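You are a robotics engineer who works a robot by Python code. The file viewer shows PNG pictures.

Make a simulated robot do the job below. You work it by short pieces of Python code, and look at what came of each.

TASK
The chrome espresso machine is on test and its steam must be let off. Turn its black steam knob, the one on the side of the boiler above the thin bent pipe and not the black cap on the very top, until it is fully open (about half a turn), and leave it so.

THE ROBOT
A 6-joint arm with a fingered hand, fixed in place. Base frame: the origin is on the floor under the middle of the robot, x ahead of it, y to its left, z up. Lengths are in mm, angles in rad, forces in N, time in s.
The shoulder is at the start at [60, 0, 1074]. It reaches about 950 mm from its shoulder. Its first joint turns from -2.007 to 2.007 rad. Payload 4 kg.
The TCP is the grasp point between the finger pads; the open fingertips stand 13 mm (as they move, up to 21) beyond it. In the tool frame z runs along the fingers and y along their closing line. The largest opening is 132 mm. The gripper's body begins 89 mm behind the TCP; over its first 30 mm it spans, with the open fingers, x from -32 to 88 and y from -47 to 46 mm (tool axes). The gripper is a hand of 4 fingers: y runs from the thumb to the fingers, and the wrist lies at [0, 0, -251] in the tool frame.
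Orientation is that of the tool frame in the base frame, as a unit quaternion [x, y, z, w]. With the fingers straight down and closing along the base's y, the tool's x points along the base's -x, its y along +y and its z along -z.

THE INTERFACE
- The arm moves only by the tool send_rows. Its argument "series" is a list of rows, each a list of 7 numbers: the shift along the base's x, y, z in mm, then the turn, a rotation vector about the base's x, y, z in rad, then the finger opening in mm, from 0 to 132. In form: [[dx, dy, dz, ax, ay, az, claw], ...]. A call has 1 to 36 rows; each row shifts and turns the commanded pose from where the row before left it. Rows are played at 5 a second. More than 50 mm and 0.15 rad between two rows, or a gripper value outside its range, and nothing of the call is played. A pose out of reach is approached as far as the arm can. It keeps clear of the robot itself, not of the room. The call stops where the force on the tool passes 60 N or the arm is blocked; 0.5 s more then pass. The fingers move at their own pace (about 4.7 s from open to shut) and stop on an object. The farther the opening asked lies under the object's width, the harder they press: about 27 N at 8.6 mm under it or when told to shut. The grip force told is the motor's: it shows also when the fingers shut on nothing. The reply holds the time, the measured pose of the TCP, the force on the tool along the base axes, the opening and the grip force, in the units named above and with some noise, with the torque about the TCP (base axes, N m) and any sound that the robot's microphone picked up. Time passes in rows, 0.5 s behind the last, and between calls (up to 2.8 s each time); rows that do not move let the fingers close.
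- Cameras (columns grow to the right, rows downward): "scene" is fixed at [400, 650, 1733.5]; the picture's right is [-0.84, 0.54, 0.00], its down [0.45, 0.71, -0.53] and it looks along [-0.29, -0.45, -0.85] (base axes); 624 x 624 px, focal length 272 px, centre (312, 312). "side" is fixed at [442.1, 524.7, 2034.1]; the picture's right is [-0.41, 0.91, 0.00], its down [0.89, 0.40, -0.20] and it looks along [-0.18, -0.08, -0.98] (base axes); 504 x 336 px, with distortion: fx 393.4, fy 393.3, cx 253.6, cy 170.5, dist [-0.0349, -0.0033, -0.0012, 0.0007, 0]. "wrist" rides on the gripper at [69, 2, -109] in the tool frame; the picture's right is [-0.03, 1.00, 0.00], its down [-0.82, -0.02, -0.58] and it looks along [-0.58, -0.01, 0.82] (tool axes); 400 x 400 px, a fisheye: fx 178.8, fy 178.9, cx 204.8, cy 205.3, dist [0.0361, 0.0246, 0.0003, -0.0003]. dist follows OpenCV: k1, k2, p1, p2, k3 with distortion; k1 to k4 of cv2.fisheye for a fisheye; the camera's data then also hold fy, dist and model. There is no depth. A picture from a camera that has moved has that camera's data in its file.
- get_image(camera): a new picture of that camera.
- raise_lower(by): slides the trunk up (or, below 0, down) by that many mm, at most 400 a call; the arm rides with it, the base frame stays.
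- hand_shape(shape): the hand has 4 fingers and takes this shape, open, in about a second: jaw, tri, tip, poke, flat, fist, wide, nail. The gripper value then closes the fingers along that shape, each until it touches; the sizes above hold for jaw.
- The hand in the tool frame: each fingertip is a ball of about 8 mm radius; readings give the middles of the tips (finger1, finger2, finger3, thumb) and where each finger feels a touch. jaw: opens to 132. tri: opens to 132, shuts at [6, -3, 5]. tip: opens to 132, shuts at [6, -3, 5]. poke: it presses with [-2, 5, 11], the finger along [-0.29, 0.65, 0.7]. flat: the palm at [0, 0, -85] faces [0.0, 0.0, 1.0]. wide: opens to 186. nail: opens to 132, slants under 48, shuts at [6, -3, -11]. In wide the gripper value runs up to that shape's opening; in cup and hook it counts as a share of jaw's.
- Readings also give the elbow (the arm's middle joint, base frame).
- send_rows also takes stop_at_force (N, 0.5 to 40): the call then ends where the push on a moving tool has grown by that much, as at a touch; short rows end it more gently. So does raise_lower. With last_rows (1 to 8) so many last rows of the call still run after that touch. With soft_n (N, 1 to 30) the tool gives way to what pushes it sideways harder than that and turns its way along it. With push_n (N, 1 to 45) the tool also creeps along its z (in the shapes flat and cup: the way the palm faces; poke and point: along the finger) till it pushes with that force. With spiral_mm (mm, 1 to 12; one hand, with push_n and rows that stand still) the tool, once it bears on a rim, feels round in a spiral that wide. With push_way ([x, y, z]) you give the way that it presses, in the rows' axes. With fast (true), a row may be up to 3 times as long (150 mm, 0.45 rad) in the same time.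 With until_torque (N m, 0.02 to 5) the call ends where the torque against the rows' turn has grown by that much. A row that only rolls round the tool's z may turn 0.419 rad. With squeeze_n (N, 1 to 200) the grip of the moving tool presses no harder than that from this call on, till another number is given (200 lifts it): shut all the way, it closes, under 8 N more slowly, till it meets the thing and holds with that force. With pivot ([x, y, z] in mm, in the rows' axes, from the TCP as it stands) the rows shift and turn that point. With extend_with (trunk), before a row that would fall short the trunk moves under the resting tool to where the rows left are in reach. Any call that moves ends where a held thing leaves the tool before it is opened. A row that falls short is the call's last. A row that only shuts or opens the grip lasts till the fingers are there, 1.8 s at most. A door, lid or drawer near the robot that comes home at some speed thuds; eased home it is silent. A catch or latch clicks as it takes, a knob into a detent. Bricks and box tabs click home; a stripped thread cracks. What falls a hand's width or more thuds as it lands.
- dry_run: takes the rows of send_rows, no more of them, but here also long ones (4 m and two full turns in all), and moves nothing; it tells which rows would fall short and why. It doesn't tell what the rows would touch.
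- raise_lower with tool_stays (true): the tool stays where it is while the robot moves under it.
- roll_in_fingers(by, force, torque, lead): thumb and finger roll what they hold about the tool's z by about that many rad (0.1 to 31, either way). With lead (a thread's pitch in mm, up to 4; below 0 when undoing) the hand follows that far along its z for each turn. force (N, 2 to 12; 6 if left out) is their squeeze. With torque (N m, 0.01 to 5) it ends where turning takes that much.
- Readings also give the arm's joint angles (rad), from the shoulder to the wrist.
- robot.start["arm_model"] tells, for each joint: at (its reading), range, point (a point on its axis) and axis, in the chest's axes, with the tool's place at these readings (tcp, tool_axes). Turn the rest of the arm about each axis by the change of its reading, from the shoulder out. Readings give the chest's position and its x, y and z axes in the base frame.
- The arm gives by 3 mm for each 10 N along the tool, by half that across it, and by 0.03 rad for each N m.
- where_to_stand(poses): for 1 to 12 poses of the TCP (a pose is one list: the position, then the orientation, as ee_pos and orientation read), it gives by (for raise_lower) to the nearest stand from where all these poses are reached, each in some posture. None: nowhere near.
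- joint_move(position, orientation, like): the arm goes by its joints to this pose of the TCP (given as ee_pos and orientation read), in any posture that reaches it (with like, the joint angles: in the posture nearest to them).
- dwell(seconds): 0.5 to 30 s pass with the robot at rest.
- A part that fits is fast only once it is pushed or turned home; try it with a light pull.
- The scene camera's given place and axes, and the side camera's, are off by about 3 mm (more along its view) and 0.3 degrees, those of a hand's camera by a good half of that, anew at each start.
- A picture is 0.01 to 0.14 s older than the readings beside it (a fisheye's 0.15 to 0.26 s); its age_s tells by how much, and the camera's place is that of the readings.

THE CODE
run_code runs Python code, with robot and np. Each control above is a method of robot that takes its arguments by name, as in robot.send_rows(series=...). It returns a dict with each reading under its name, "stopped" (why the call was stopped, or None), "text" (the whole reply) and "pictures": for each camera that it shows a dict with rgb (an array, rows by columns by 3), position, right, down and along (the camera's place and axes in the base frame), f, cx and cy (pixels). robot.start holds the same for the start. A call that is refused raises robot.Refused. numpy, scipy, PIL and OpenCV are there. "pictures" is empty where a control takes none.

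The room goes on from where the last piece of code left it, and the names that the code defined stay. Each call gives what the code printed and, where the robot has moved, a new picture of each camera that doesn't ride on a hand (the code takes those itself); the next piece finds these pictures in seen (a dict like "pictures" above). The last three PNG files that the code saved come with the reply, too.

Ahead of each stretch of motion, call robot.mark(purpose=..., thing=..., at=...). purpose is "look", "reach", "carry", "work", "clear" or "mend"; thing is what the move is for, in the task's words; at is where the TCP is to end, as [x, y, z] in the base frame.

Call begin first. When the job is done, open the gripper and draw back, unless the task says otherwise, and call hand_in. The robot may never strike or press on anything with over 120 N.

Request:
begin()

```text
The code runs in /workdir/runs/start0.
time: 0.0
ee_pos: [136.7, 305.6, 1371.1]
orientation: [0.0, 1.0, 0.001, 0.0]
contact_force: [-0.4, 0.2, 0.1]
torque: [-0.03, 0.0, 0.02]
grip_width: 131.9
finger_force: 0.0
shape: jaw
fingertips: [[18.5, 73.6, 4.0], [-17.6, 73.6, 4.8], [-17.3, -74.9, 4.3], [17.1, -73.2, 4.3]]
joint angles: [-1.325, 0.056, 0.0, 1.075, 0.0, 2.011, -0.246]
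elbow: [76.0, 58.9, 1460.6]
trunk travel left (down, up): [-781.0, 209.0]
chest position: [-1.0, 0.1, 1073.3]
chest axes: [[1.0, 0.0, 0.0], [0.0, 1.0, 0.0], [0.0, 0.0, 1.0]]
at 0 s; pictures: scene, side
```

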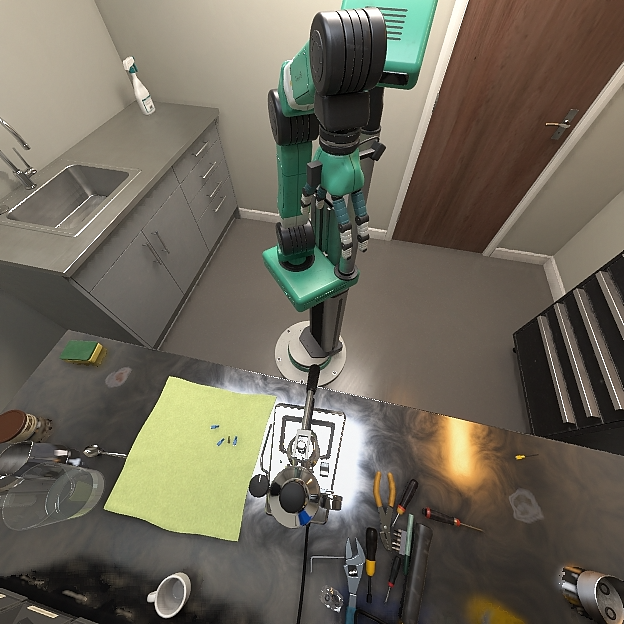

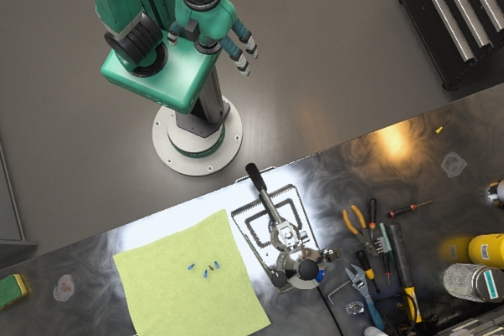

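```python
from PIL import Image
import json
S=robot.start
print(S.keys())
print(S['arm_model'])
for k,p in S['pictures'].items():
    print(k,{a:(b if a!='rgb' else b.shape) for a,b in p.items()})
def crop(rgb,box,s,name):
    im=Image.fromarray(rgb).crop(box); im=im.resize((int(im.width*s),int(im.height*s)),Image.BICUBIC); im.save(name)
crop(S['pictures']['scene']['rgb'],(230,350,370,550),5,'a.png')
crop(S['pictures']['side']['rgb'],(220,150,360,310),6,'b.png')
r=robot.get_image(camera='wrist')
w=r['pictures']['wrist']
print({a:(b if a!='rgb' else b.shape) for a,b in w.items()})
crop(w['rgb'],(0,0,400,400),2,'c.png')
```

```text
dict_keys(['stopped', 'text', 'time', 'ee_pos', 'orientation', 'contact_force', 'torque', 'grip_width', 'finger_force', 'shape', 'fingertips', 'joint angles', 'elbow', 'trunk travel left (down, up)', 'chest position', 'chest axes', 'pictures', 'arm_model'])
{'at': [-1.32453, 0.05603, 0.0, 1.0753, 0.0, 2.00992, -0.24609], 'range': [[-1.95477, 1.95477], [-0.31416, 2.70526], [0.0, 0.0], [0.03491, 2.56563], [-2.86234, 2.86234], [-2.00713, 2.00713], [-3.00197, 3.00197]], 'point': [[60.0, 0.0, -100.0], [60.0, 0.0, 0.0], [61.6, 6.3, 116.8], [74.4, 57.2, 387.1], [91.7, 126.2, 461.7], [136.7, 305.3, 548.6], [136.7, 305.3, 478.6]], 'axis': [[0.0, 0.0, -1.0], [-0.9698, 0.2437, 0.0], [0.0, 0.0, 0.0], [-0.9698, 0.2437, 0.0], [0.2206, 0.8777, 0.4255], [-0.9698, 0.2437, 0.0], [0.0001, 0.0003, -1.0]], 'slides': [False, False, False, False, False, False, False], 'tcp': [136.8, 305.4, 297.2], 'tool_axes': [[-1.0, 0.0001, -0.0001], [0.0001, 1.0, 0.0003], [0.0001, 0.0003, -1.0]]}
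scene {'position': array([ 400. ,  650. , 1733.5]), 'right': array([-0.8448,  0.5351,  0.    ]), 'down': array([ 0.4526,  0.7145, -0.5335]), 'along': array([-0.2855, -0.4507, -0.8458]), 'f': 272.4, 'cx': 312.0, 'cy': 312.0, 'age_s': 0.047, 'rgb': (624, 624, 3)}
wrist {'position': array([  69.1,  306.7, 1480.9]), 'right': array([ 2.580e-02,  9.997e-01, -3.000e-04]), 'down': array([ 0.816 , -0.0209,  0.5776]), 'along': array([ 0.5774, -0.0151, -0.8163]), 'f': 178.8, 'cx': 204.8, 'cy': 205.3, 'fy': 178.9, 'dist': array([ 0.0361,  0.0246,  0.0003, -0.0003]), 'model': 'fisheye', 'age_s': 0.219, 'rgb': (400, 400, 3)}
side {'position': array([ 442.1,  524.7, 2034.1]), 'right': array([-0.4125,  0.911 ,  0.    ]), 'down': array([ 0.8922,  0.4039, -0.2021]), 'along': array([-0.1841, -0.0834, -0.9794]), 'f': 393.4, 'cx': 253.6, 'cy': 170.5, 'fy': 393.3, 'dist': array([-0.0349, -0.0033, -0.0012,  0.0007,  0.    ]), 'model': 'radial', 'age_s': 0.033, 'rgb': (336, 504, 3)}
{'position': array([  69.1,  306.7, 1480.9]), 'right': array([ 2.580e-02,  9.997e-01, -3.000e-04]), 'down': array([ 0.816 , -0.0209,  0.5776]), 'along': array([ 0.5774, -0.0151, -0.8163]), 'f': 178.8, 'cx': 204.8, 'cy': 205.3, 'fy': 178.9, 'dist': array([ 0.0361,  0.0246,  0.0003, -0.0003]), 'model': 'fisheye', 'age_s': 0.219, 'rgb': (400, 400, 3)}
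at 0 s; pictures: a.png, b.png, c.png
```

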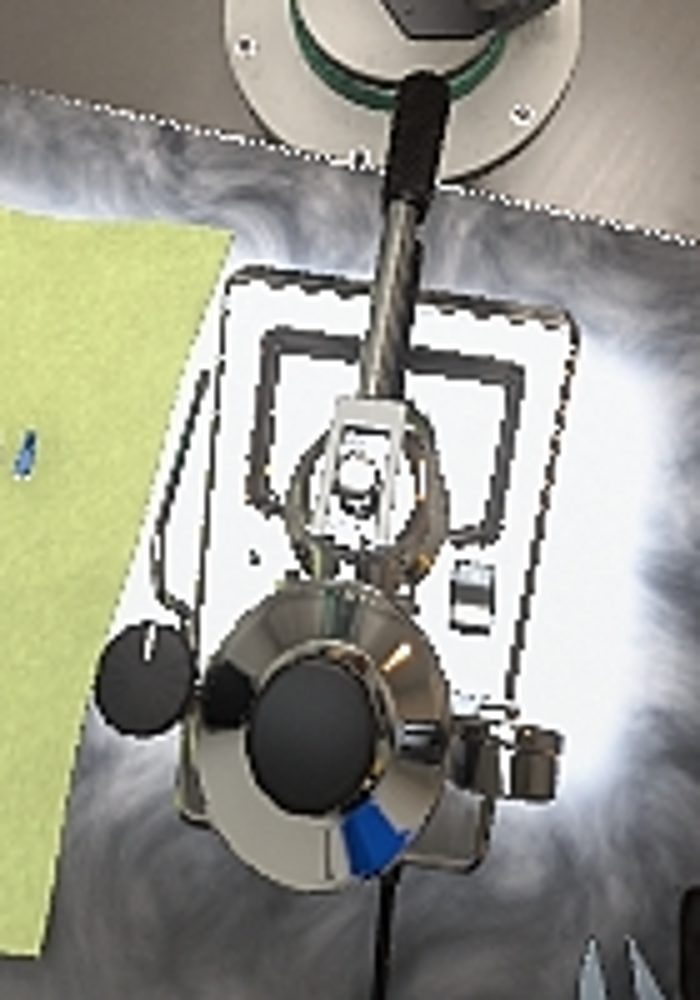

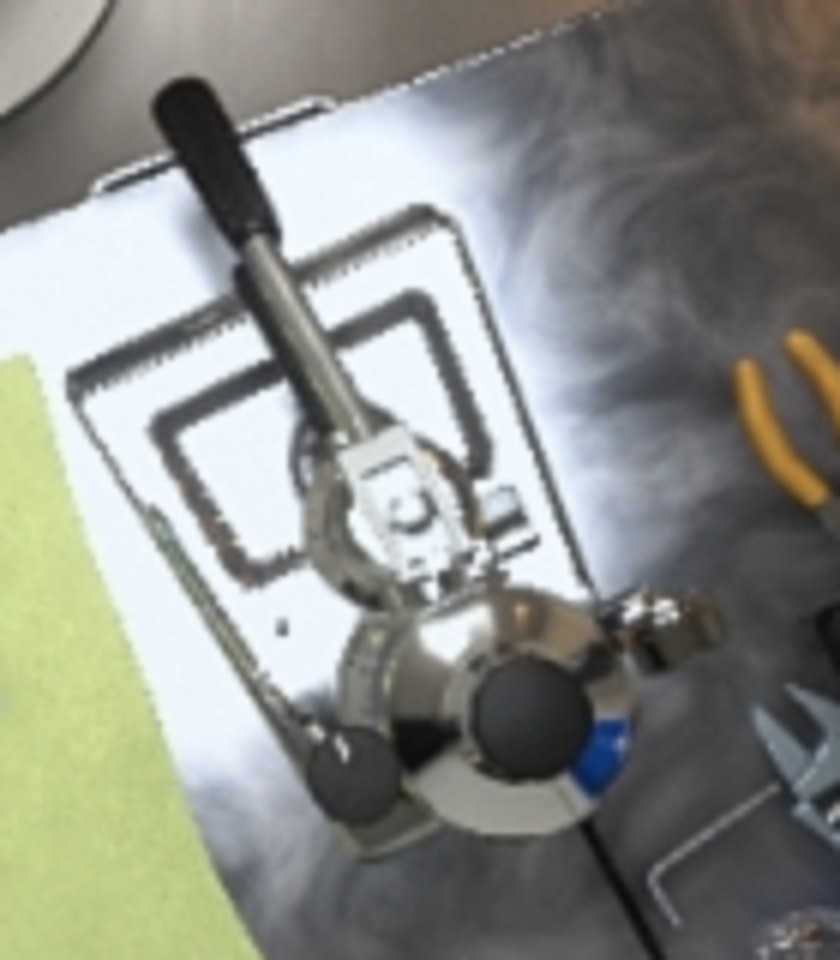

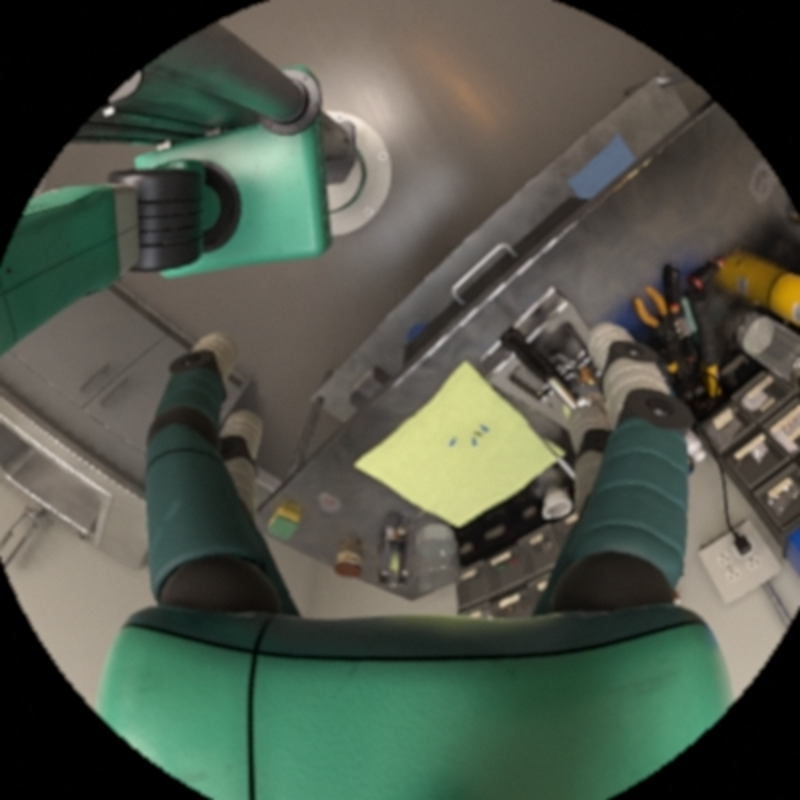

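```python
import cv2
from scipy.spatial.transform import Rotation as Rot
def ray(p,u,v):
    K=np.array([[p['f'],0,p['cx']],[0,p.get('fy',p['f']),p['cy']],[0,0,1.]])
    pt=np.array([[[u,v]]],float)
    if p.get('model')=='fisheye': x,y=cv2.fisheye.undistortPoints(pt,K,np.array(p['dist'],float))[0,0]
    elif 'dist' in p: x,y=cv2.undistortPoints(pt,K,np.array(p['dist'],float))[0,0]
    else: x,y=(u-p['cx'])/p['f'],(v-p['cy'])/p['f']
    d=x*p['right']+y*p['down']+p['along']
    return np.array(p['position'],float),d/np.linalg.norm(d)
def proj(p,X):
    X=np.atleast_2d(np.array(X,float))-p['position']
    c=np.stack([X@p['right'],X@p['down'],X@p['along']],1)
    K=np.array([[p['f'],0,p['cx']],[0,p.get('fy',p['f']),p['cy']],[0,0,1.]])
    if p.get('model')=='fisheye': return cv2.fisheye.projectPoints(c[None],np.zeros(3),np.zeros(3),K,np.array(p['dist'],float))[0][0]
    return cv2.projectPoints(c,np.zeros(3),np.zeros(3),K,np.array(p.get('dist',np.zeros(5)),float))[0][:,0]
def tri(rs):
    A=np.zeros((3,3));b=np.zeros(3)
    for o,d in rs:
        M=np.eye(3)-np.outer(d,d);A+=M;b+=M@o
    X=np.linalg.solve(A,b)
    return X.round(1),[round(np.linalg.norm(np.cross(X-o,d)),1) for o,d in rs]
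sc=S['pictures']['scene'];sd=S['pictures']['side']
def A(x,y): return ray(sc,230+x/5-.5,350+y/5-.5)
def B(x,y): return ray(sd,220+x/6-.5,150+y/6-.5)
for n,a,b in [('knob',(145,680),(354,777)),('cap',(311,735),(532,717)),('lever end',(425,75),(176,80)),('mark',(151,641),(337,742)),('pipe end',(205,372),(152,510)),('base corner',(232,270),(70,378)),('cloth corner',(234,232),(28,355)),('piston',(357,472),(408,508))]:
    print(n,tri([A(*a),B(*b)]))
# averaged pictures
def avg(cam,n=6):
    ps=[robot.get_image(camera=cam)['pictures'][cam] for i in range(n)]
    p=dict(ps[-1]);p['rgb']=np.mean([q['rgb'] for q in ps],0).round().astype(np.uint8);return p
sc2=avg('scene');sd2=avg('side')
crop(sc2['rgb'],(240,460,320,540),11,'a.png')
crop(sd2['rgb'],(255,235,335,315),11,'b.png')
```

```text
knob (array([ 476.8,  599.4, 1166.6]), [np.float64(4.6), np.float64(4.6)])
cap (array([ 432.6,  644.5, 1201.2]), [np.float64(5.1), np.float64(5.1)])
lever end (array([ 241.3,  418.1, 1019.3]), [np.float64(3.5), np.float64(3.5)])
mark (array([ 469. ,  589.5, 1165.3]), [np.float64(5.5), np.float64(5.5)])
pipe end (array([ 416. ,  487.6, 1014. ]), [np.float64(3.8), np.float64(3.8)])
base corner (array([376. , 423.3, 914.8]), [np.float64(7.0), np.float64(7.0)])
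cloth corner (array([367.6, 395.2, 879.5]), [np.float64(2.5), np.float64(2.5)])
piston (array([ 378.8,  579.9, 1130. ]), [np.float64(3.8), np.float64(3.8)])
at 0 s; pictures: a.png, b.png
```

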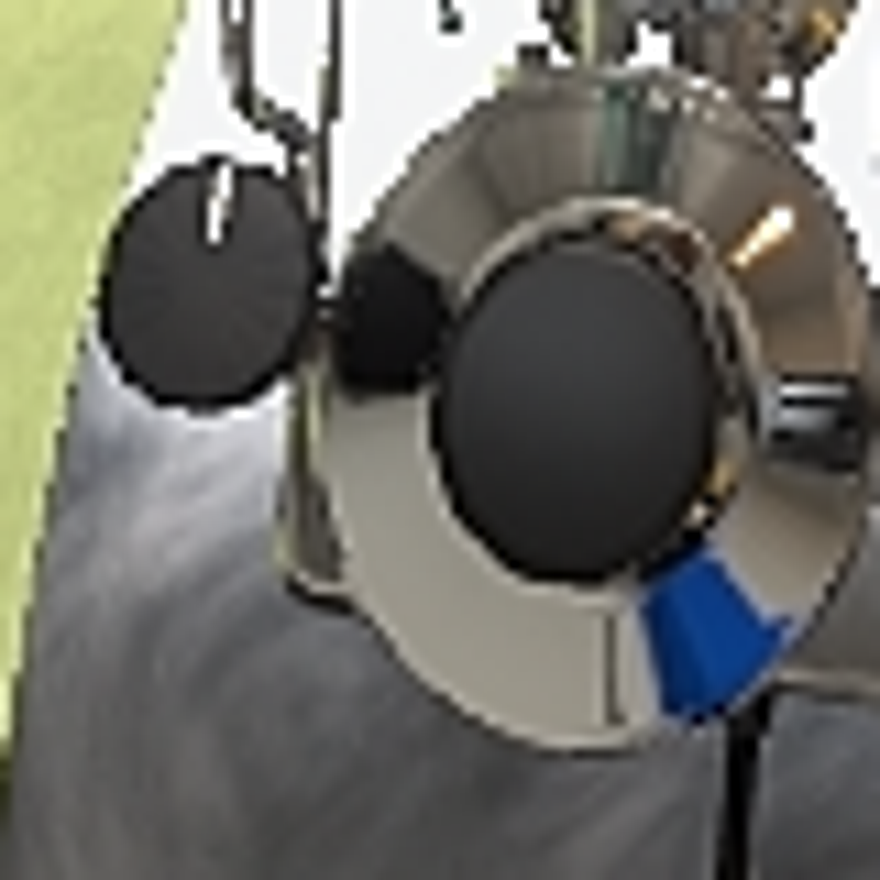

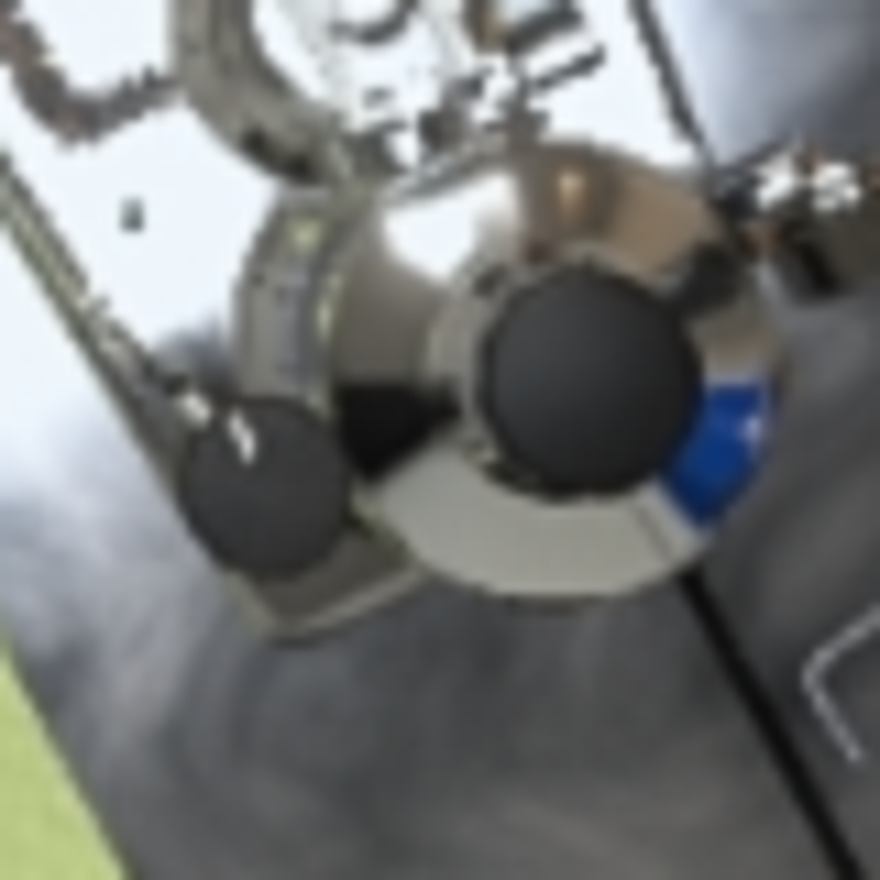

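```python
K0=np.array([477,599,1158.])
Rdown=Rot.from_quat([0,1,0,0])
def ori(yaw,lean,az=55.):
    a=np.radians(az); ax=np.array([np.sin(a),-np.cos(a),0])
    return Rot.from_rotvec(ax*np.radians(lean))*Rot.from_euler('z',yaw,degrees=True)*Rdown
print(ori(-45,15).as_matrix().round(2))
for lean in [0,5,8,10,12,14,16,20,25,30,45,60,90]:
    try:
        r=robot.where_to_stand(poses=[list(K0)+list(ori(-45,lean).as_quat())]); print(lean,r['text'])
    except robot.Refused as e: print(lean,e)
crop(sc2['rgb'],(290,130,400,290),6,'a.png')
crop(sd2['rgb'],(160,0,280,90),8,'b.png')
```

```text
[[-0.71  0.69  0.15]
 [ 0.7   0.68  0.21]
 [ 0.04  0.25 -0.97]]
0 by: None
5 by: None
8 by: None
10 by: None
12 by: None
14 by: None
16 by: None
20 by: 200.0
25 by: 200.0
30 by: 200.0
45 by: 200.0
60 by: 0.0
90 by: 0.0
at 0 s; pictures: scene, side, a.png, b.png
```

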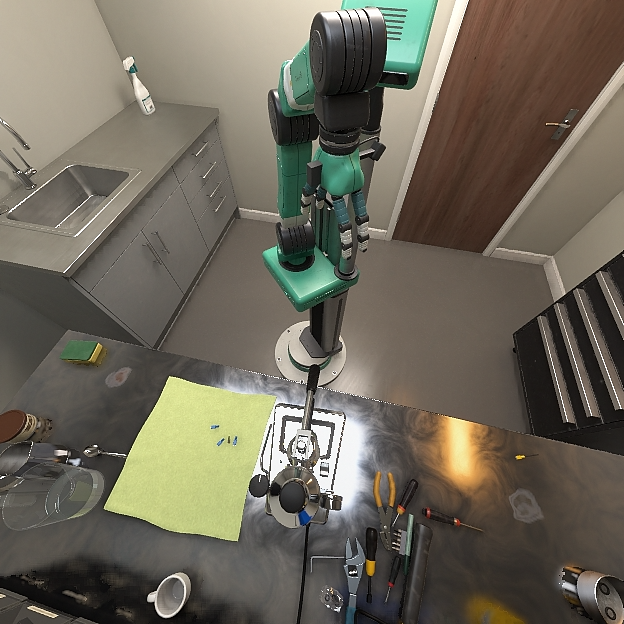

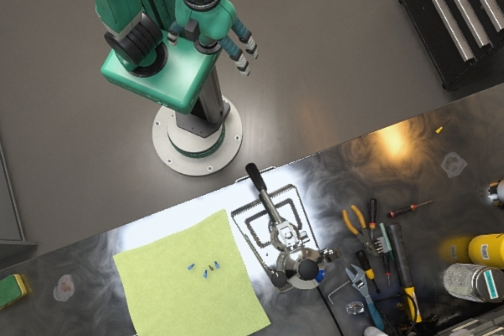

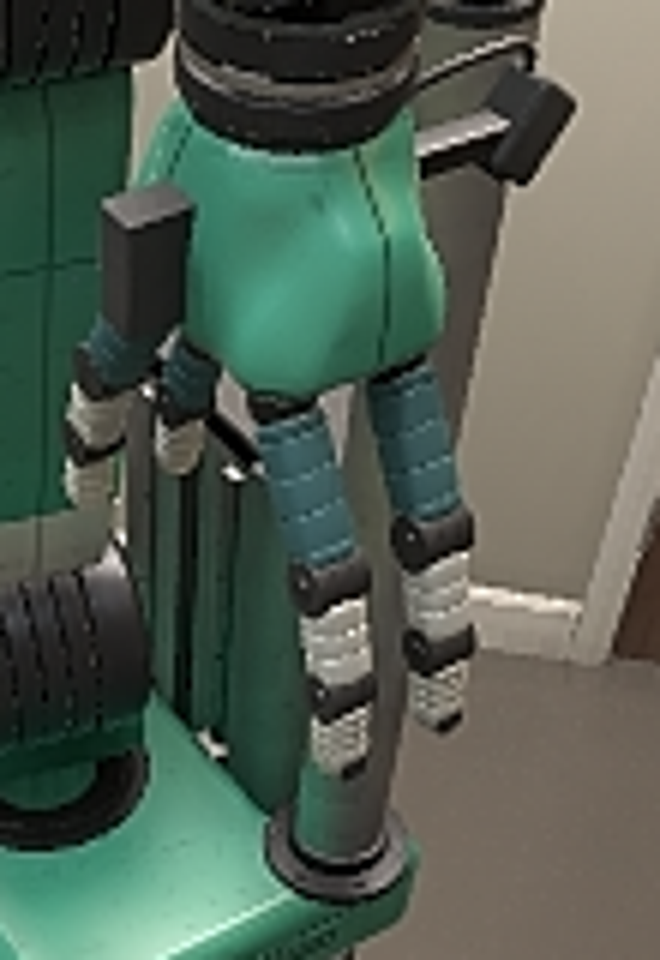

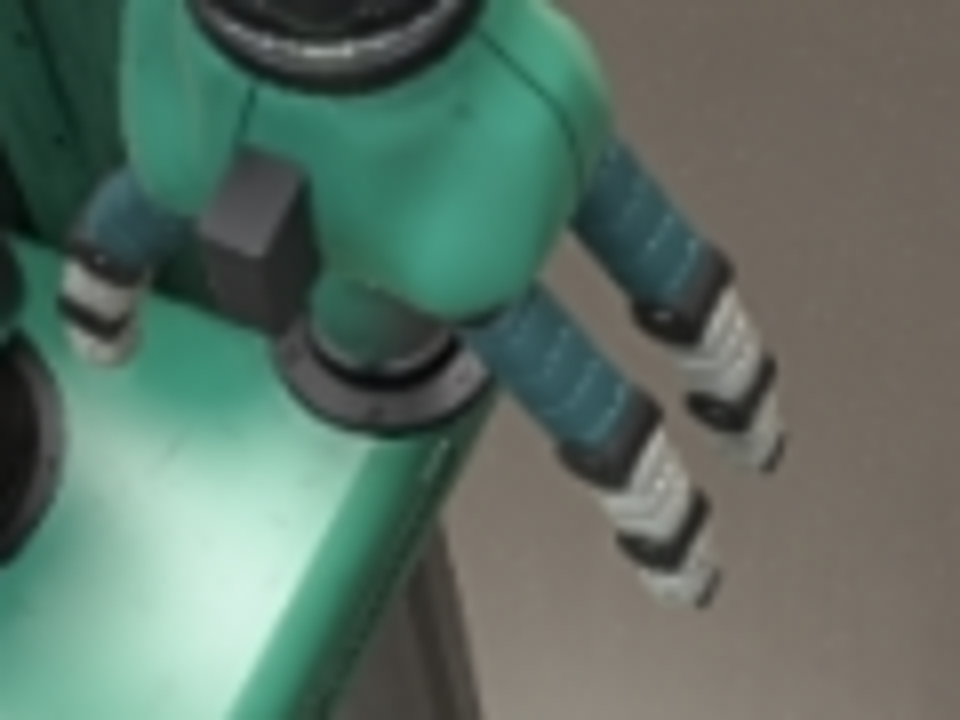

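```python
P=np.array(S['ee_pos']);R=Rot.from_quat(S['orientation'])
def row(P0,R0,P1,R1,g): return list(np.array(P1)-P0)+list((R1*R0.inv()).as_rotvec())+[g]
for lean in [8,10,12,13,14,16,18,20]:
    T=K0-[0,0,205]
    Rt=ori(-45,lean)
    W=T+Rt.apply([0,0,-251])
    r=robot.dry_run(series=[row(P,R,T+[0,0,0],Rt,60)])
    print(lean,np.linalg.norm(W-[60,0,1074]).round(),r['text'])
```

```text
8 707.0 would fall short: row 1 (row 1: the arm is stretched; short by 24.0 mm and 0.035 rad; the last pose is in reach with the trunk moved by 150.0 mm; with extend_with the robot looks for a place from which the rows are in reach)
fingertips at the last pose, as now bent (base frame): [[517.0, 664.0, 959.0], [542.0, 638.0, 958.0], [438.0, 535.0, 938.0], [413.0, 560.0, 939.0]]
10 698.0 would fall short: row 1 (row 1: the arm is stretched; short by 7.0 mm and 0.0 rad; the last pose is in reach with the trunk moved by 50.0 mm; with extend_with the robot looks for a place from which the rows are in reach)
fingertips at the last pose, as now bent (base frame): [[516.0, 664.0, 961.0], [542.0, 638.0, 960.0], [439.0, 535.0, 935.0], [413.0, 561.0, 936.0]]
12 689.0 every row is in reach
fingertips at the last pose, as now bent (base frame): [[516.0, 663.0, 964.0], [542.0, 638.0, 963.0], [439.0, 536.0, 932.0], [413.0, 561.0, 934.0]]
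13 685.0 every row is in reach
fingertips at the last pose, as now bent (base frame): [[516.0, 663.0, 965.0], [542.0, 638.0, 964.0], [439.0, 536.0, 931.0], [414.0, 562.0, 933.0]]
14 680.0 every row is in reach
fingertips at the last pose, as now bent (base frame): [[516.0, 663.0, 966.0], [542.0, 638.0, 965.0], [439.0, 537.0, 930.0], [414.0, 562.0, 931.0]]
16 672.0 every row is in reach
fingertips at the last pose, as now bent (base frame): [[516.0, 663.0, 969.0], [541.0, 637.0, 967.0], [440.0, 537.0, 927.0], [414.0, 562.0, 929.0]]
18 663.0 every row is in reach
fingertips at the last pose, as now bent (base frame): [[515.0, 662.0, 972.0], [541.0, 637.0, 970.0], [440.0, 538.0, 925.0], [415.0, 563.0, 927.0]]
20 654.0 every row is in reach
fingertips at the last pose, as now bent (base frame): [[515.0, 662.0, 974.0], [541.0, 636.0, 972.0], [441.0, 539.0, 922.0], [415.0, 564.0, 925.0]]
at 0 s; pictures: scene, side
```

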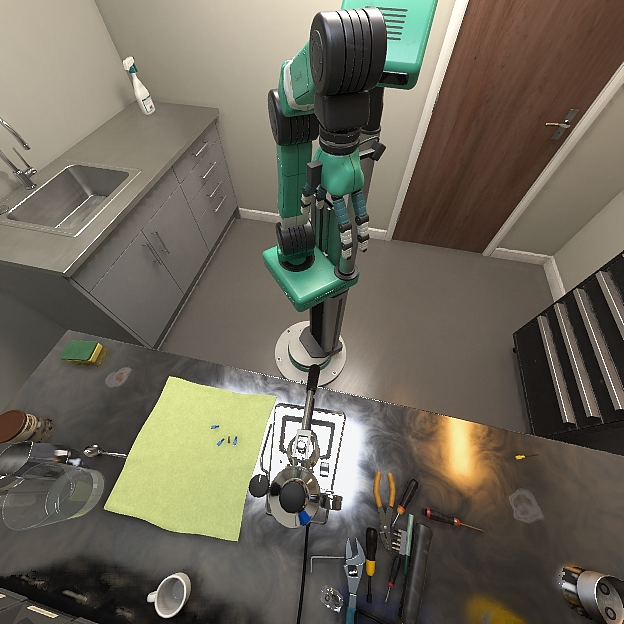

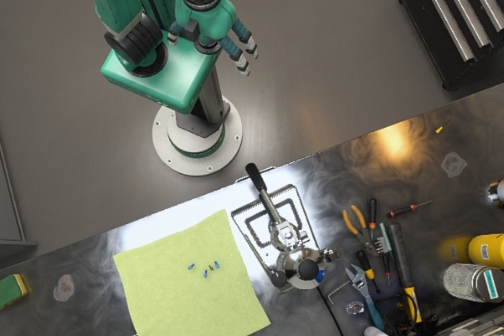

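```python
robot.mark(purpose="reach",thing="black steam knob",at=[477,599,1162])
r=robot.hand_shape(shape="tip");print(r['text'])
r=robot.raise_lower(by=205,tool_stays=True);print(r['text'])
w=robot.get_image(camera='wrist')['pictures']['wrist']
crop(w['rgb'],(0,0,400,400),2,'c.png')
crop(avg('scene',2)['rgb'],(290,130,400,290),6,'a.png')
```

```text
time: 0.9
ee_pos: [136.7, 305.6, 1371.1]
orientation: [0.0, 1.0, 0.001, 0.0]
contact_force: [0.1, -1.0, 0.0]
torque: [0.02, 0.03, 0.01]
grip_width: 131.9
finger_force: 0.0
shape: tip
fingertips: [[18.5, 73.6, 4.0], [-17.6, 73.6, 4.8], [-17.3, -74.9, 4.3], [17.1, -73.2, 4.3]]
joint angles: [-1.325, 0.056, 0.0, 1.075, 0.0, 2.011, -0.246]
elbow: [76.0, 58.9, 1460.6]
trunk travel left (down, up): [-781.0, 209.0]
chest position: [-1.0, 0.1, 1073.3]
chest axes: [[1.0, 0.0, 0.0], [0.0, 1.0, 0.0], [0.0, 0.0, 1.0]]
time: 4.4
ee_pos: [137.0, 305.8, 1370.3]
orientation: [0.0, 1.0, 0.001, 0.0]
contact_force: [0.0, -0.1, -0.6]
torque: [0.02, 0.01, 0.01]
grip_width: 131.9
finger_force: 0.0
shape: tip
fingertips: [[18.5, 73.6, 4.0], [-17.6, 73.6, 4.8], [-17.3, -74.9, 4.3], [17.1, -73.2, 4.3]]
joint angles: [-1.325, -0.054, 0.0, 1.908, 0.0, 1.288, -0.246]
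elbow: [61.1, 15.8, 1669.7]
trunk travel left (down, up): [-986.0, 4.0]
chest position: [-0.2, 0.4, 1278.2]
chest axes: [[1.0, 0.0, 0.0], [0.0, 1.0, 0.0], [0.0, 0.0, 1.0]]
at 4 s; pictures: scene, side, c.png, a.png
```

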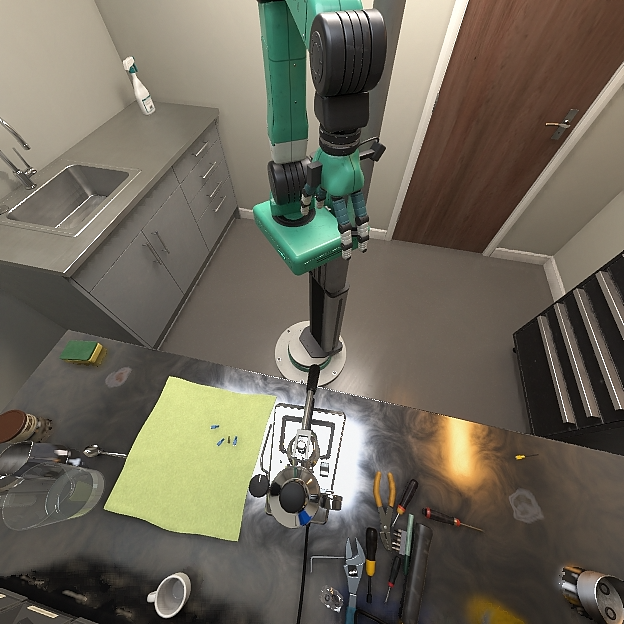

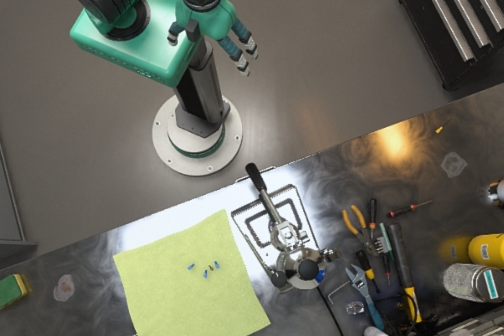

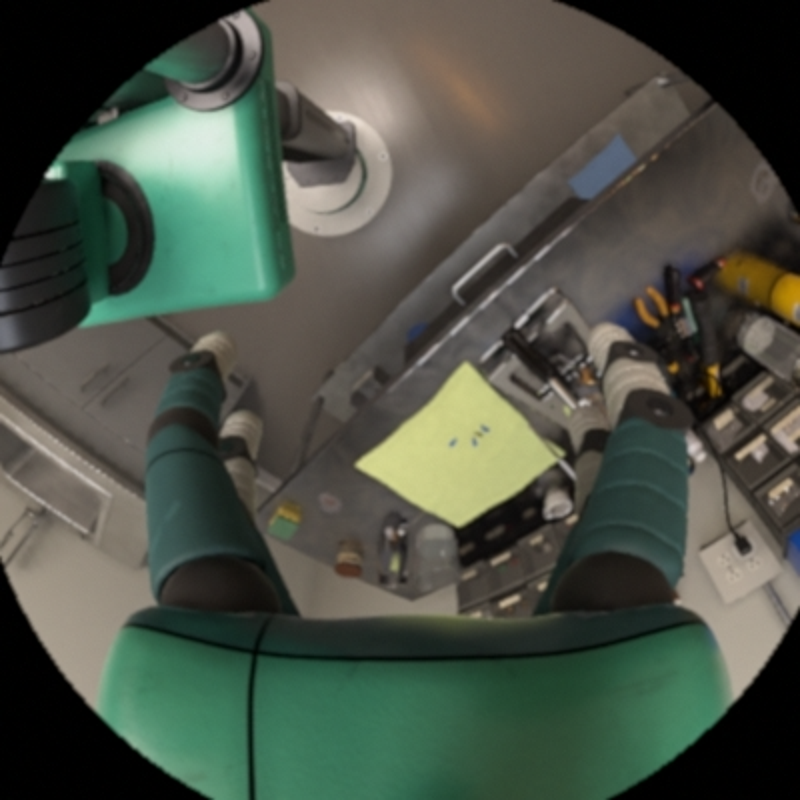

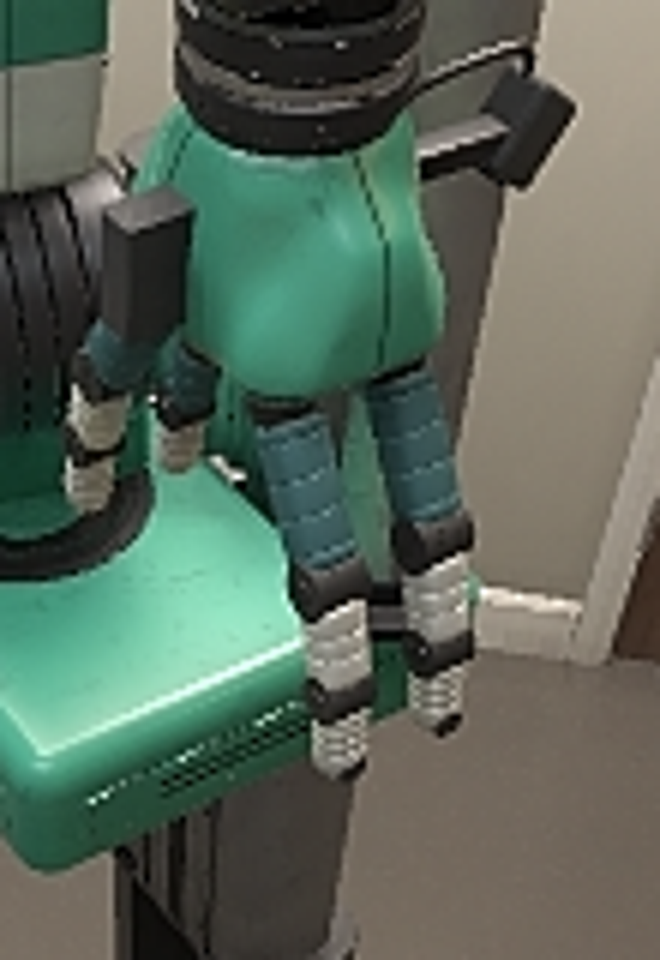

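```python
P=np.array(r['ee_pos']);R=Rot.from_quat(r['orientation'])
camT={k:R.inv().apply(w[k]) for k in ['right','down','along']};camT['position']=R.inv().apply(w['position']-P)
print(camT)
def camat(Pp,Rr):
    p=dict(w)
    for k in ['right','down','along']: p[k]=Rr.apply(camT[k])
    p['position']=np.array(Pp)+Rr.apply(camT['position']);return p
KN=np.array([477,599,1166.]);CAP=np.array([433,645,1201.])
for Pp in [(390,490,1245),(420,490,1235),(430,520,1230),(440,530,1220),(460,570,1215)]:
  for yaw,lean in [(-45,25),(-45,40),(-35,35),(-60,35)]:
    c=camat(Pp,ori(yaw,lean));d=KN-c['position']
    print(Pp,yaw,lean,(proj(c,[KN,CAP])*2).round().tolist(),'dist',np.linalg.norm(d).round(),'elev',np.degrees(np.arcsin(-d[2]/np.linalg.norm(d))).round())
```

```text
{'right': array([-0.0263   ,  0.9996996,  0.0011994]), 'down': array([-0.8149    , -0.02074156, -0.57924264]), 'along': array([-0.579     , -0.01613037,  0.81516937]), 'position': array([  67.5       ,    1.11759798, -108.7979824 ])}
(390, 490, 1245) -45 25 [[544.0, 279.0], [593.0, 186.0]] dist 263.0 elev 44.0
(390, 490, 1245) -45 40 [[488.0, 279.0], [530.0, 188.0]] dist 273.0 elev 39.0
(390, 490, 1245) -35 35 [[504.0, 294.0], [564.0, 214.0]] dist 273.0 elev 38.0
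(390, 490, 1245) -60 35 [[504.0, 254.0], [520.0, 151.0]] dist 266.0 elev 44.0
(420, 490, 1235) -45 25 [[534.0, 251.0], [585.0, 142.0]] dist 239.0 elev 46.0
(420, 490, 1235) -45 40 [[479.0, 252.0], [524.0, 149.0]] dist 248.0 elev 40.0
(420, 490, 1235) -35 35 [[502.0, 266.0], [567.0, 174.0]] dist 248.0 elev 40.0
(420, 490, 1235) -60 35 [[485.0, 230.0], [498.0, 113.0]] dist 241.0 elev 46.0
(430, 520, 1230) -45 25 [[503.0, 276.0], [553.0, 160.0]] dist 218.0 elev 50.0
(430, 520, 1230) -45 40 [[456.0, 278.0], [502.0, 166.0]] dist 225.0 elev 44.0
(430, 520, 1230) -35 35 [[474.0, 288.0], [542.0, 187.0]] dist 225.0 elev 43.0
(430, 520, 1230) -60 35 [[464.0, 263.0], [475.0, 138.0]] dist 221.0 elev 50.0
(440, 530, 1220) -45 25 [[494.0, 281.0], [547.0, 155.0]] dist 202.0 elev 51.0
(440, 530, 1220) -45 40 [[451.0, 283.0], [501.0, 160.0]] dist 208.0 elev 44.0
(440, 530, 1220) -35 35 [[468.0, 291.0], [543.0, 181.0]] dist 208.0 elev 44.0
(440, 530, 1220) -60 35 [[457.0, 269.0], [467.0, 133.0]] dist 204.0 elev 52.0
(460, 570, 1215) -45 25 [[429.0, 318.0], [472.0, 178.0]] dist 179.0 elev 59.0
(460, 570, 1215) -45 40 [[399.0, 323.0], [445.0, 182.0]] dist 180.0 elev 51.0
(460, 570, 1215) -35 35 [[410.0, 321.0], [485.0, 192.0]] dist 180.0 elev 50.0
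(460, 570, 1215) -60 35 [[408.0, 322.0], [405.0, 175.0]] dist 180.0 elev 59.0
at 4 s; pictures: none, as the robot has not moved
```

```python
Pc=np.array([137.0,305.8,1370.3]);Rc=R;Gc=132.
def rows_to(P1,R1,g1,step=35,rstep=0.1,n=None):
    d=np.array(P1,float)-Pc;rv=(R1*Rc.inv()).as_rotvec()
    if n is None: n=int(max(1,np.ceil(np.linalg.norm(d)/step),np.ceil(np.linalg.norm(rv)/rstep)))
    return [list(map(float,list(d/n)+list(rv/n)+[Gc+(g1-Gc)*(i+1)/n])) for i in range(n)]
def go(P1,R1,g1,step=35,rstep=0.1,n=None,**kw):
    global Pc,Rc,Gc,last
    rows=rows_to(P1,R1,g1,step,rstep,n)
    t=robot.dry_run(series=rows)['text']
    if 'every row' not in t: print(t);return None
    last=robot.send_rows(series=rows,**kw);print(last['stopped'],last['text'])
    if last['stopped']: Pc=np.array(last['ee_pos']);Rc=Rot.from_quat(last['orientation'])
    else: Pc=np.array(P1,float);Rc=R1
    Gc=g1
    return last
go([420,510,1240],ori(-45,28),64,n=13)
w1=avg('wrist',5)
crop(w1['rgb'],(0,0,400,400),2,'c.png')
crop(w1['rgb'],(170,40,320,190),6,'a.png')
```

```text
None time: 7.5
ee_pos: [419.7, 508.0, 1238.8]
orientation: [0.37, 0.898, 0.233, 0.05]
contact_force: [0.8, 0.1, -0.9]
torque: [0.01, 0.0, 0.02]
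grip_width: 61.4
finger_force: 0.2
shape: tip
fingertips: [[17.4, 37.3, 5.2], [-17.7, 37.6, 5.2], [-18.4, -37.6, 4.5], [17.7, -39.1, 4.4]]
joint angles: [-0.951, 0.545, 0.0, 1.592, 0.017, 0.524, 0.148]
elbow: [194.7, 189.0, 1592.3]
joints allow a turn about the tool's z of: [2.793, -3.142]
trunk travel left (down, up): [-986.0, 4.0]
chest position: [-0.5, 0.1, 1278.1]
chest axes: [[1.0, 0.0, 0.0003], [0.0, 1.0, 0.0003], [-0.0003, -0.0003, 1.0]]
at 8 s; pictures: scene, side, c.png, a.png
```

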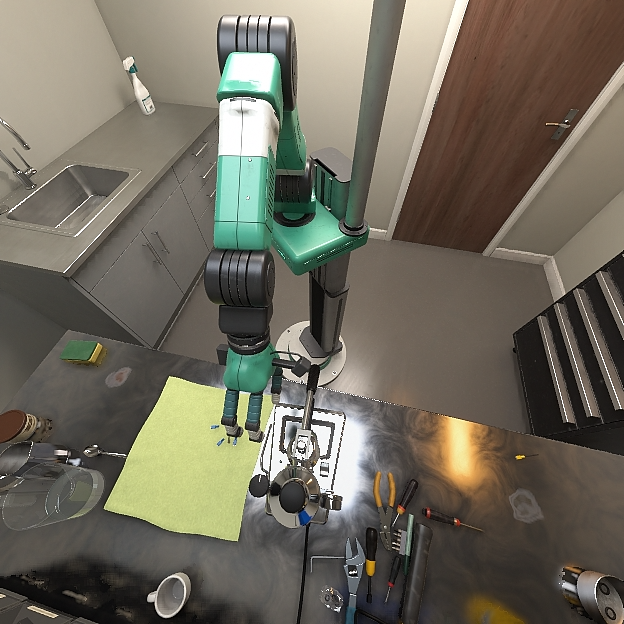

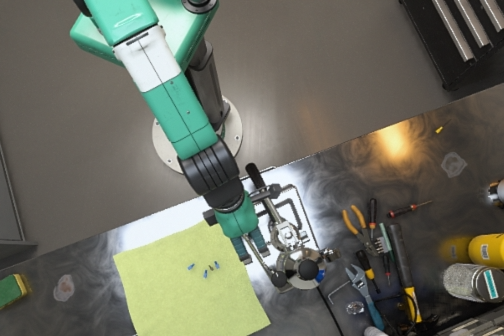

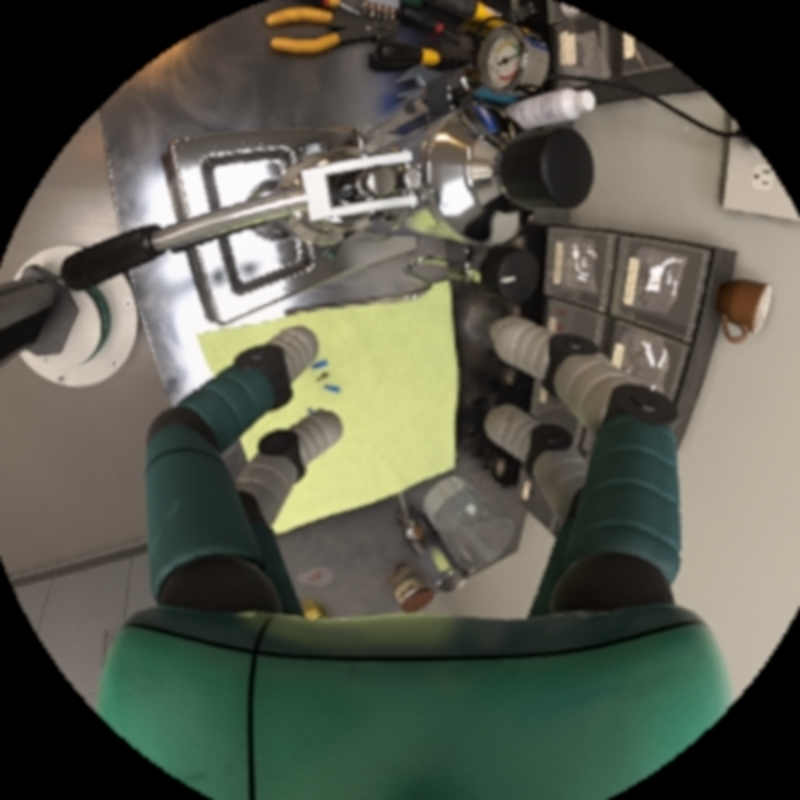

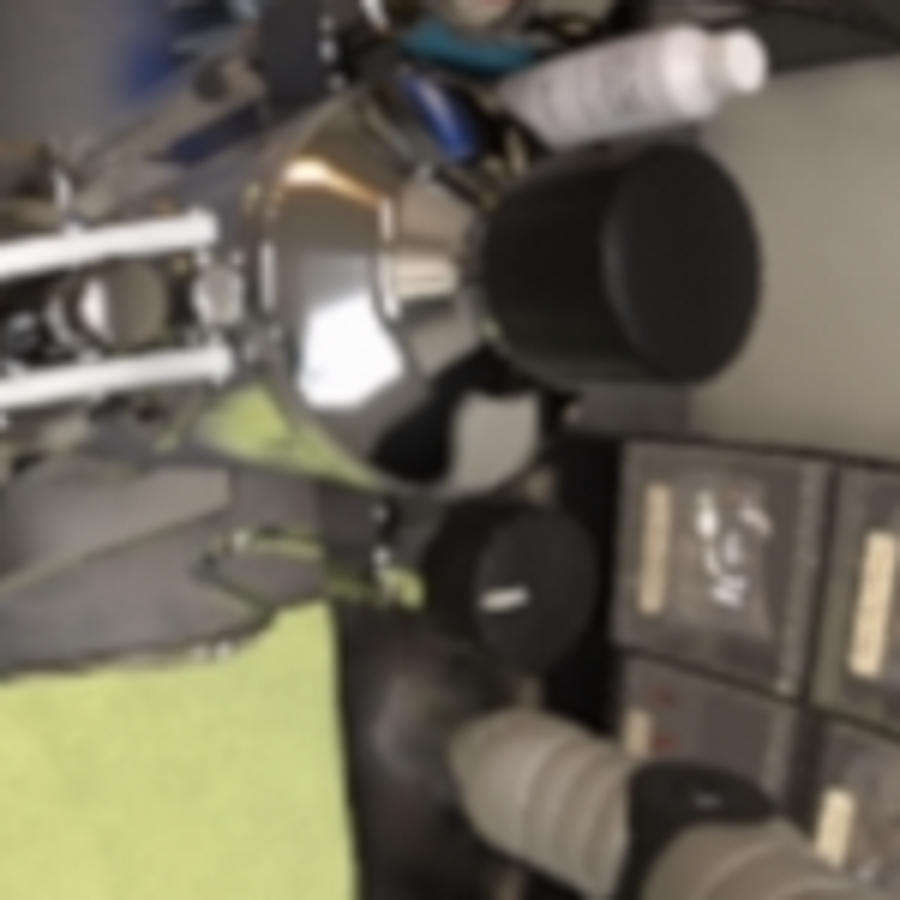

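```python
def Wp(x,y): return ray(w1,170+x/6-.5,40+y/6-.5)
def A2(x,y): return ray(sc2,240+x/11-.5,460+y/11-.5)
def B2(x,y): return ray(sd2,255+x/11-.5,235+y/11-.5)
for n,a,b,c in [('knob',(209,287),(268,488),(536,588)),('mark',(220,203),(241,434),(503,600)),('cap',(572,410),(592,380),(685,262))]:
    print(n,tri([A2(*a),B2(*b),Wp(*c)]),tri([A2(*a),Wp(*c)]),tri([B2(*b),Wp(*c)]))
def virt(p,X,fov=30,N=900,up=(0,0,1),gamma=0.55):
    a=np.array(X,float)-p['position'];a/=np.linalg.norm(a)
    rt=np.cross(a,up);rt/=np.linalg.norm(rt);dn=np.cross(a,rt)
    f=N/2/np.tan(np.radians(fov/2))
    u,v=np.meshgrid(np.arange(N),np.arange(N))
    D=((u-N/2)/f)[...,None]*rt+((v-N/2)/f)[...,None]*dn+a
    m=proj(p,p['position']+100*D.reshape(-1,3)).reshape(N,N,2).astype(np.float32)
    im=cv2.remap(p['rgb'],m[...,0],m[...,1],cv2.INTER_CUBIC)
    im=(255*(im/255.)**gamma).astype(np.uint8)
    return dict(rgb=im,position=p['position'],right=rt,down=dn,along=a,f=f,cx=N/2,cy=N/2)
v1=virt(w1,[462,615,1170],fov=45)
Image.fromarray(v1['rgb']).save('a.png')
for g in [0,10,20,34,50]:
    print(g,robot.dry_run(series=[[0,0,0,0,0,0,g]])['text'])
```

```text
knob (array([ 475.2,  599.8, 1183.1]), [np.float64(4.7), np.float64(5.0), np.float64(0.4)]) (array([ 479.3,  602.7, 1178.4]), [np.float64(0.4), np.float64(0.4)]) (array([ 471.2,  596.3, 1189. ]), [np.float64(0.7), np.float64(0.7)])
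mark (array([ 468.3,  591. , 1185.8]), [np.float64(4.9), np.float64(5.2), np.float64(0.4)]) (array([ 472.5,  593.8, 1180.8]), [np.float64(0.3), np.float64(0.3)]) (array([ 464.1,  587.4, 1192.2]), [np.float64(0.8), np.float64(0.8)])
cap (array([ 432.4,  643.8, 1216.3]), [np.float64(5.3), np.float64(5.5), np.float64(0.2)]) (array([ 436. ,  647.7, 1212.4]), [np.float64(0.8), np.float64(0.8)]) (array([ 428.7,  639. , 1221.6]), [np.float64(0.3), np.float64(0.3)])
0 every row is in reach
fingertips at the last pose, as now bent (base frame): [[433.0, 547.0, 1256.0], [459.0, 522.0, 1253.0], [410.0, 476.0, 1218.0], [384.0, 500.0, 1220.0]]
10 every row is in reach
fingertips at the last pose, as now bent (base frame): [[433.0, 547.0, 1256.0], [459.0, 522.0, 1253.0], [410.0, 476.0, 1218.0], [384.0, 500.0, 1220.0]]
20 every row is in reach
fingertips at the last pose, as now bent (base frame): [[433.0, 547.0, 1256.0], [459.0, 522.0, 1253.0], [410.0, 476.0, 1218.0], [384.0, 500.0, 1220.0]]
34 every row is in reach
fingertips at the last pose, as now bent (base frame): [[433.0, 547.0, 1256.0], [459.0, 522.0, 1253.0], [410.0, 476.0, 1218.0], [384.0, 500.0, 1220.0]]
50 every row is in reach
fingertips at the last pose, as now bent (base frame): [[433.0, 547.0, 1256.0], [459.0, 522.0, 1253.0], [410.0, 476.0, 1218.0], [384.0, 500.0, 1220.0]]
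at 8 s; pictures: scene, side, a.png
```

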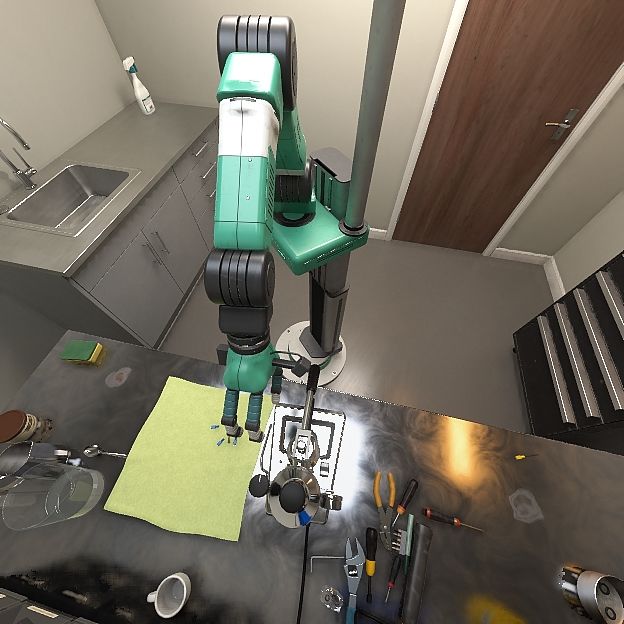

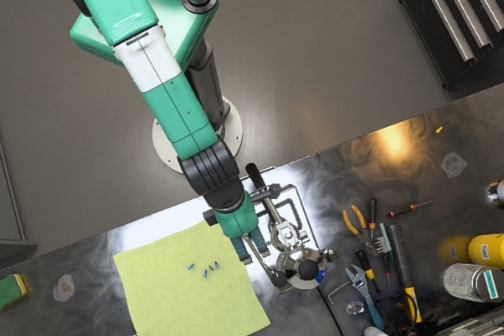

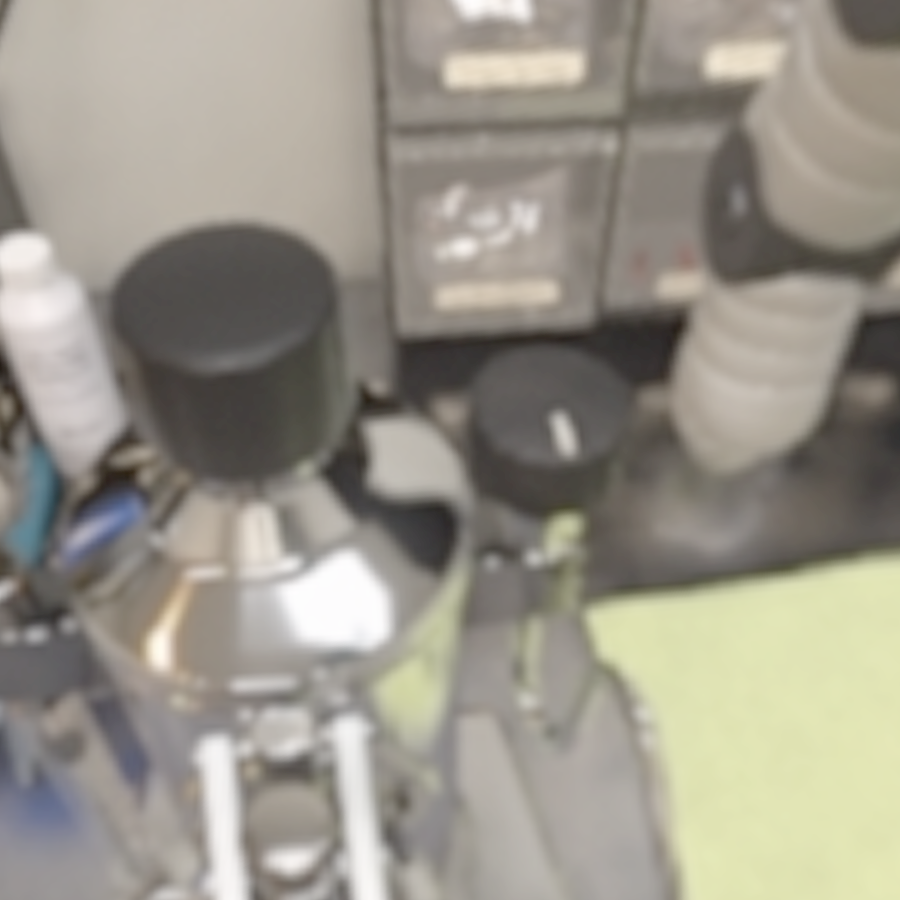

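```python
def circ(c,r,z,n=72):
    t=np.linspace(0,2*np.pi,n);return np.stack([c[0]+r*np.cos(t),c[1]+r*np.sin(t),np.full(n,z)],1)
def overlay(v,cs,name):
    im=v['rgb'].copy()
    for c,rr,z,col in cs:
        for q in proj(v,circ(c,rr,z)): cv2.circle(im,(int(round(q[0])),int(round(q[1]))),1,col,-1)
    Image.fromarray(im).save(name)
kn=(475.2,599.8);cp=(432.4,643.8)
overlay(v1,[(kn,16.5,1183,(255,0,0)),(kn,16.5,1166,(255,255,0)),(cp,20.5,1215,(255,0,0)),(cp,20.5,1185,(255,255,0)),(cp,45,1153,(0,0,255)),(cp,25,1169,(0,255,255))],'a.png')
# finger joints in the tool frame: rays onto the plane of the fingers' near side
wt=dict(w1);wt.update(camT)
def onx(u,v,x):
    o,d=ray(wt,u/2-.5,v/2-.5);return (o+d*(x-o[0])/d[0]).round(1)
for n,uv,x in [('pip',(646,405),28),('dip',(574,345),27),('tip',(512,338),18),('pip out',(678,412),22),('th dip',(255,357),27),('th tip',(298,345),18)]: print(n,onx(*uv,x))
print((proj(wt,last['fingertips'])*2+1).round())
```

```text
pip [ 28.   51.2 -52.5]
dip [ 27.   46.5 -20.7]
tip [18.  35.   3.8]
pip out [ 22.   67.2 -47.3]
th dip [ 27.  -43.4 -24. ]
th tip [ 18.  -39.7   2.5]
[[517. 338.]
 [507. 418.]
 [321. 424.]
 [301. 343.]]
at 8 s; pictures: a.png
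```

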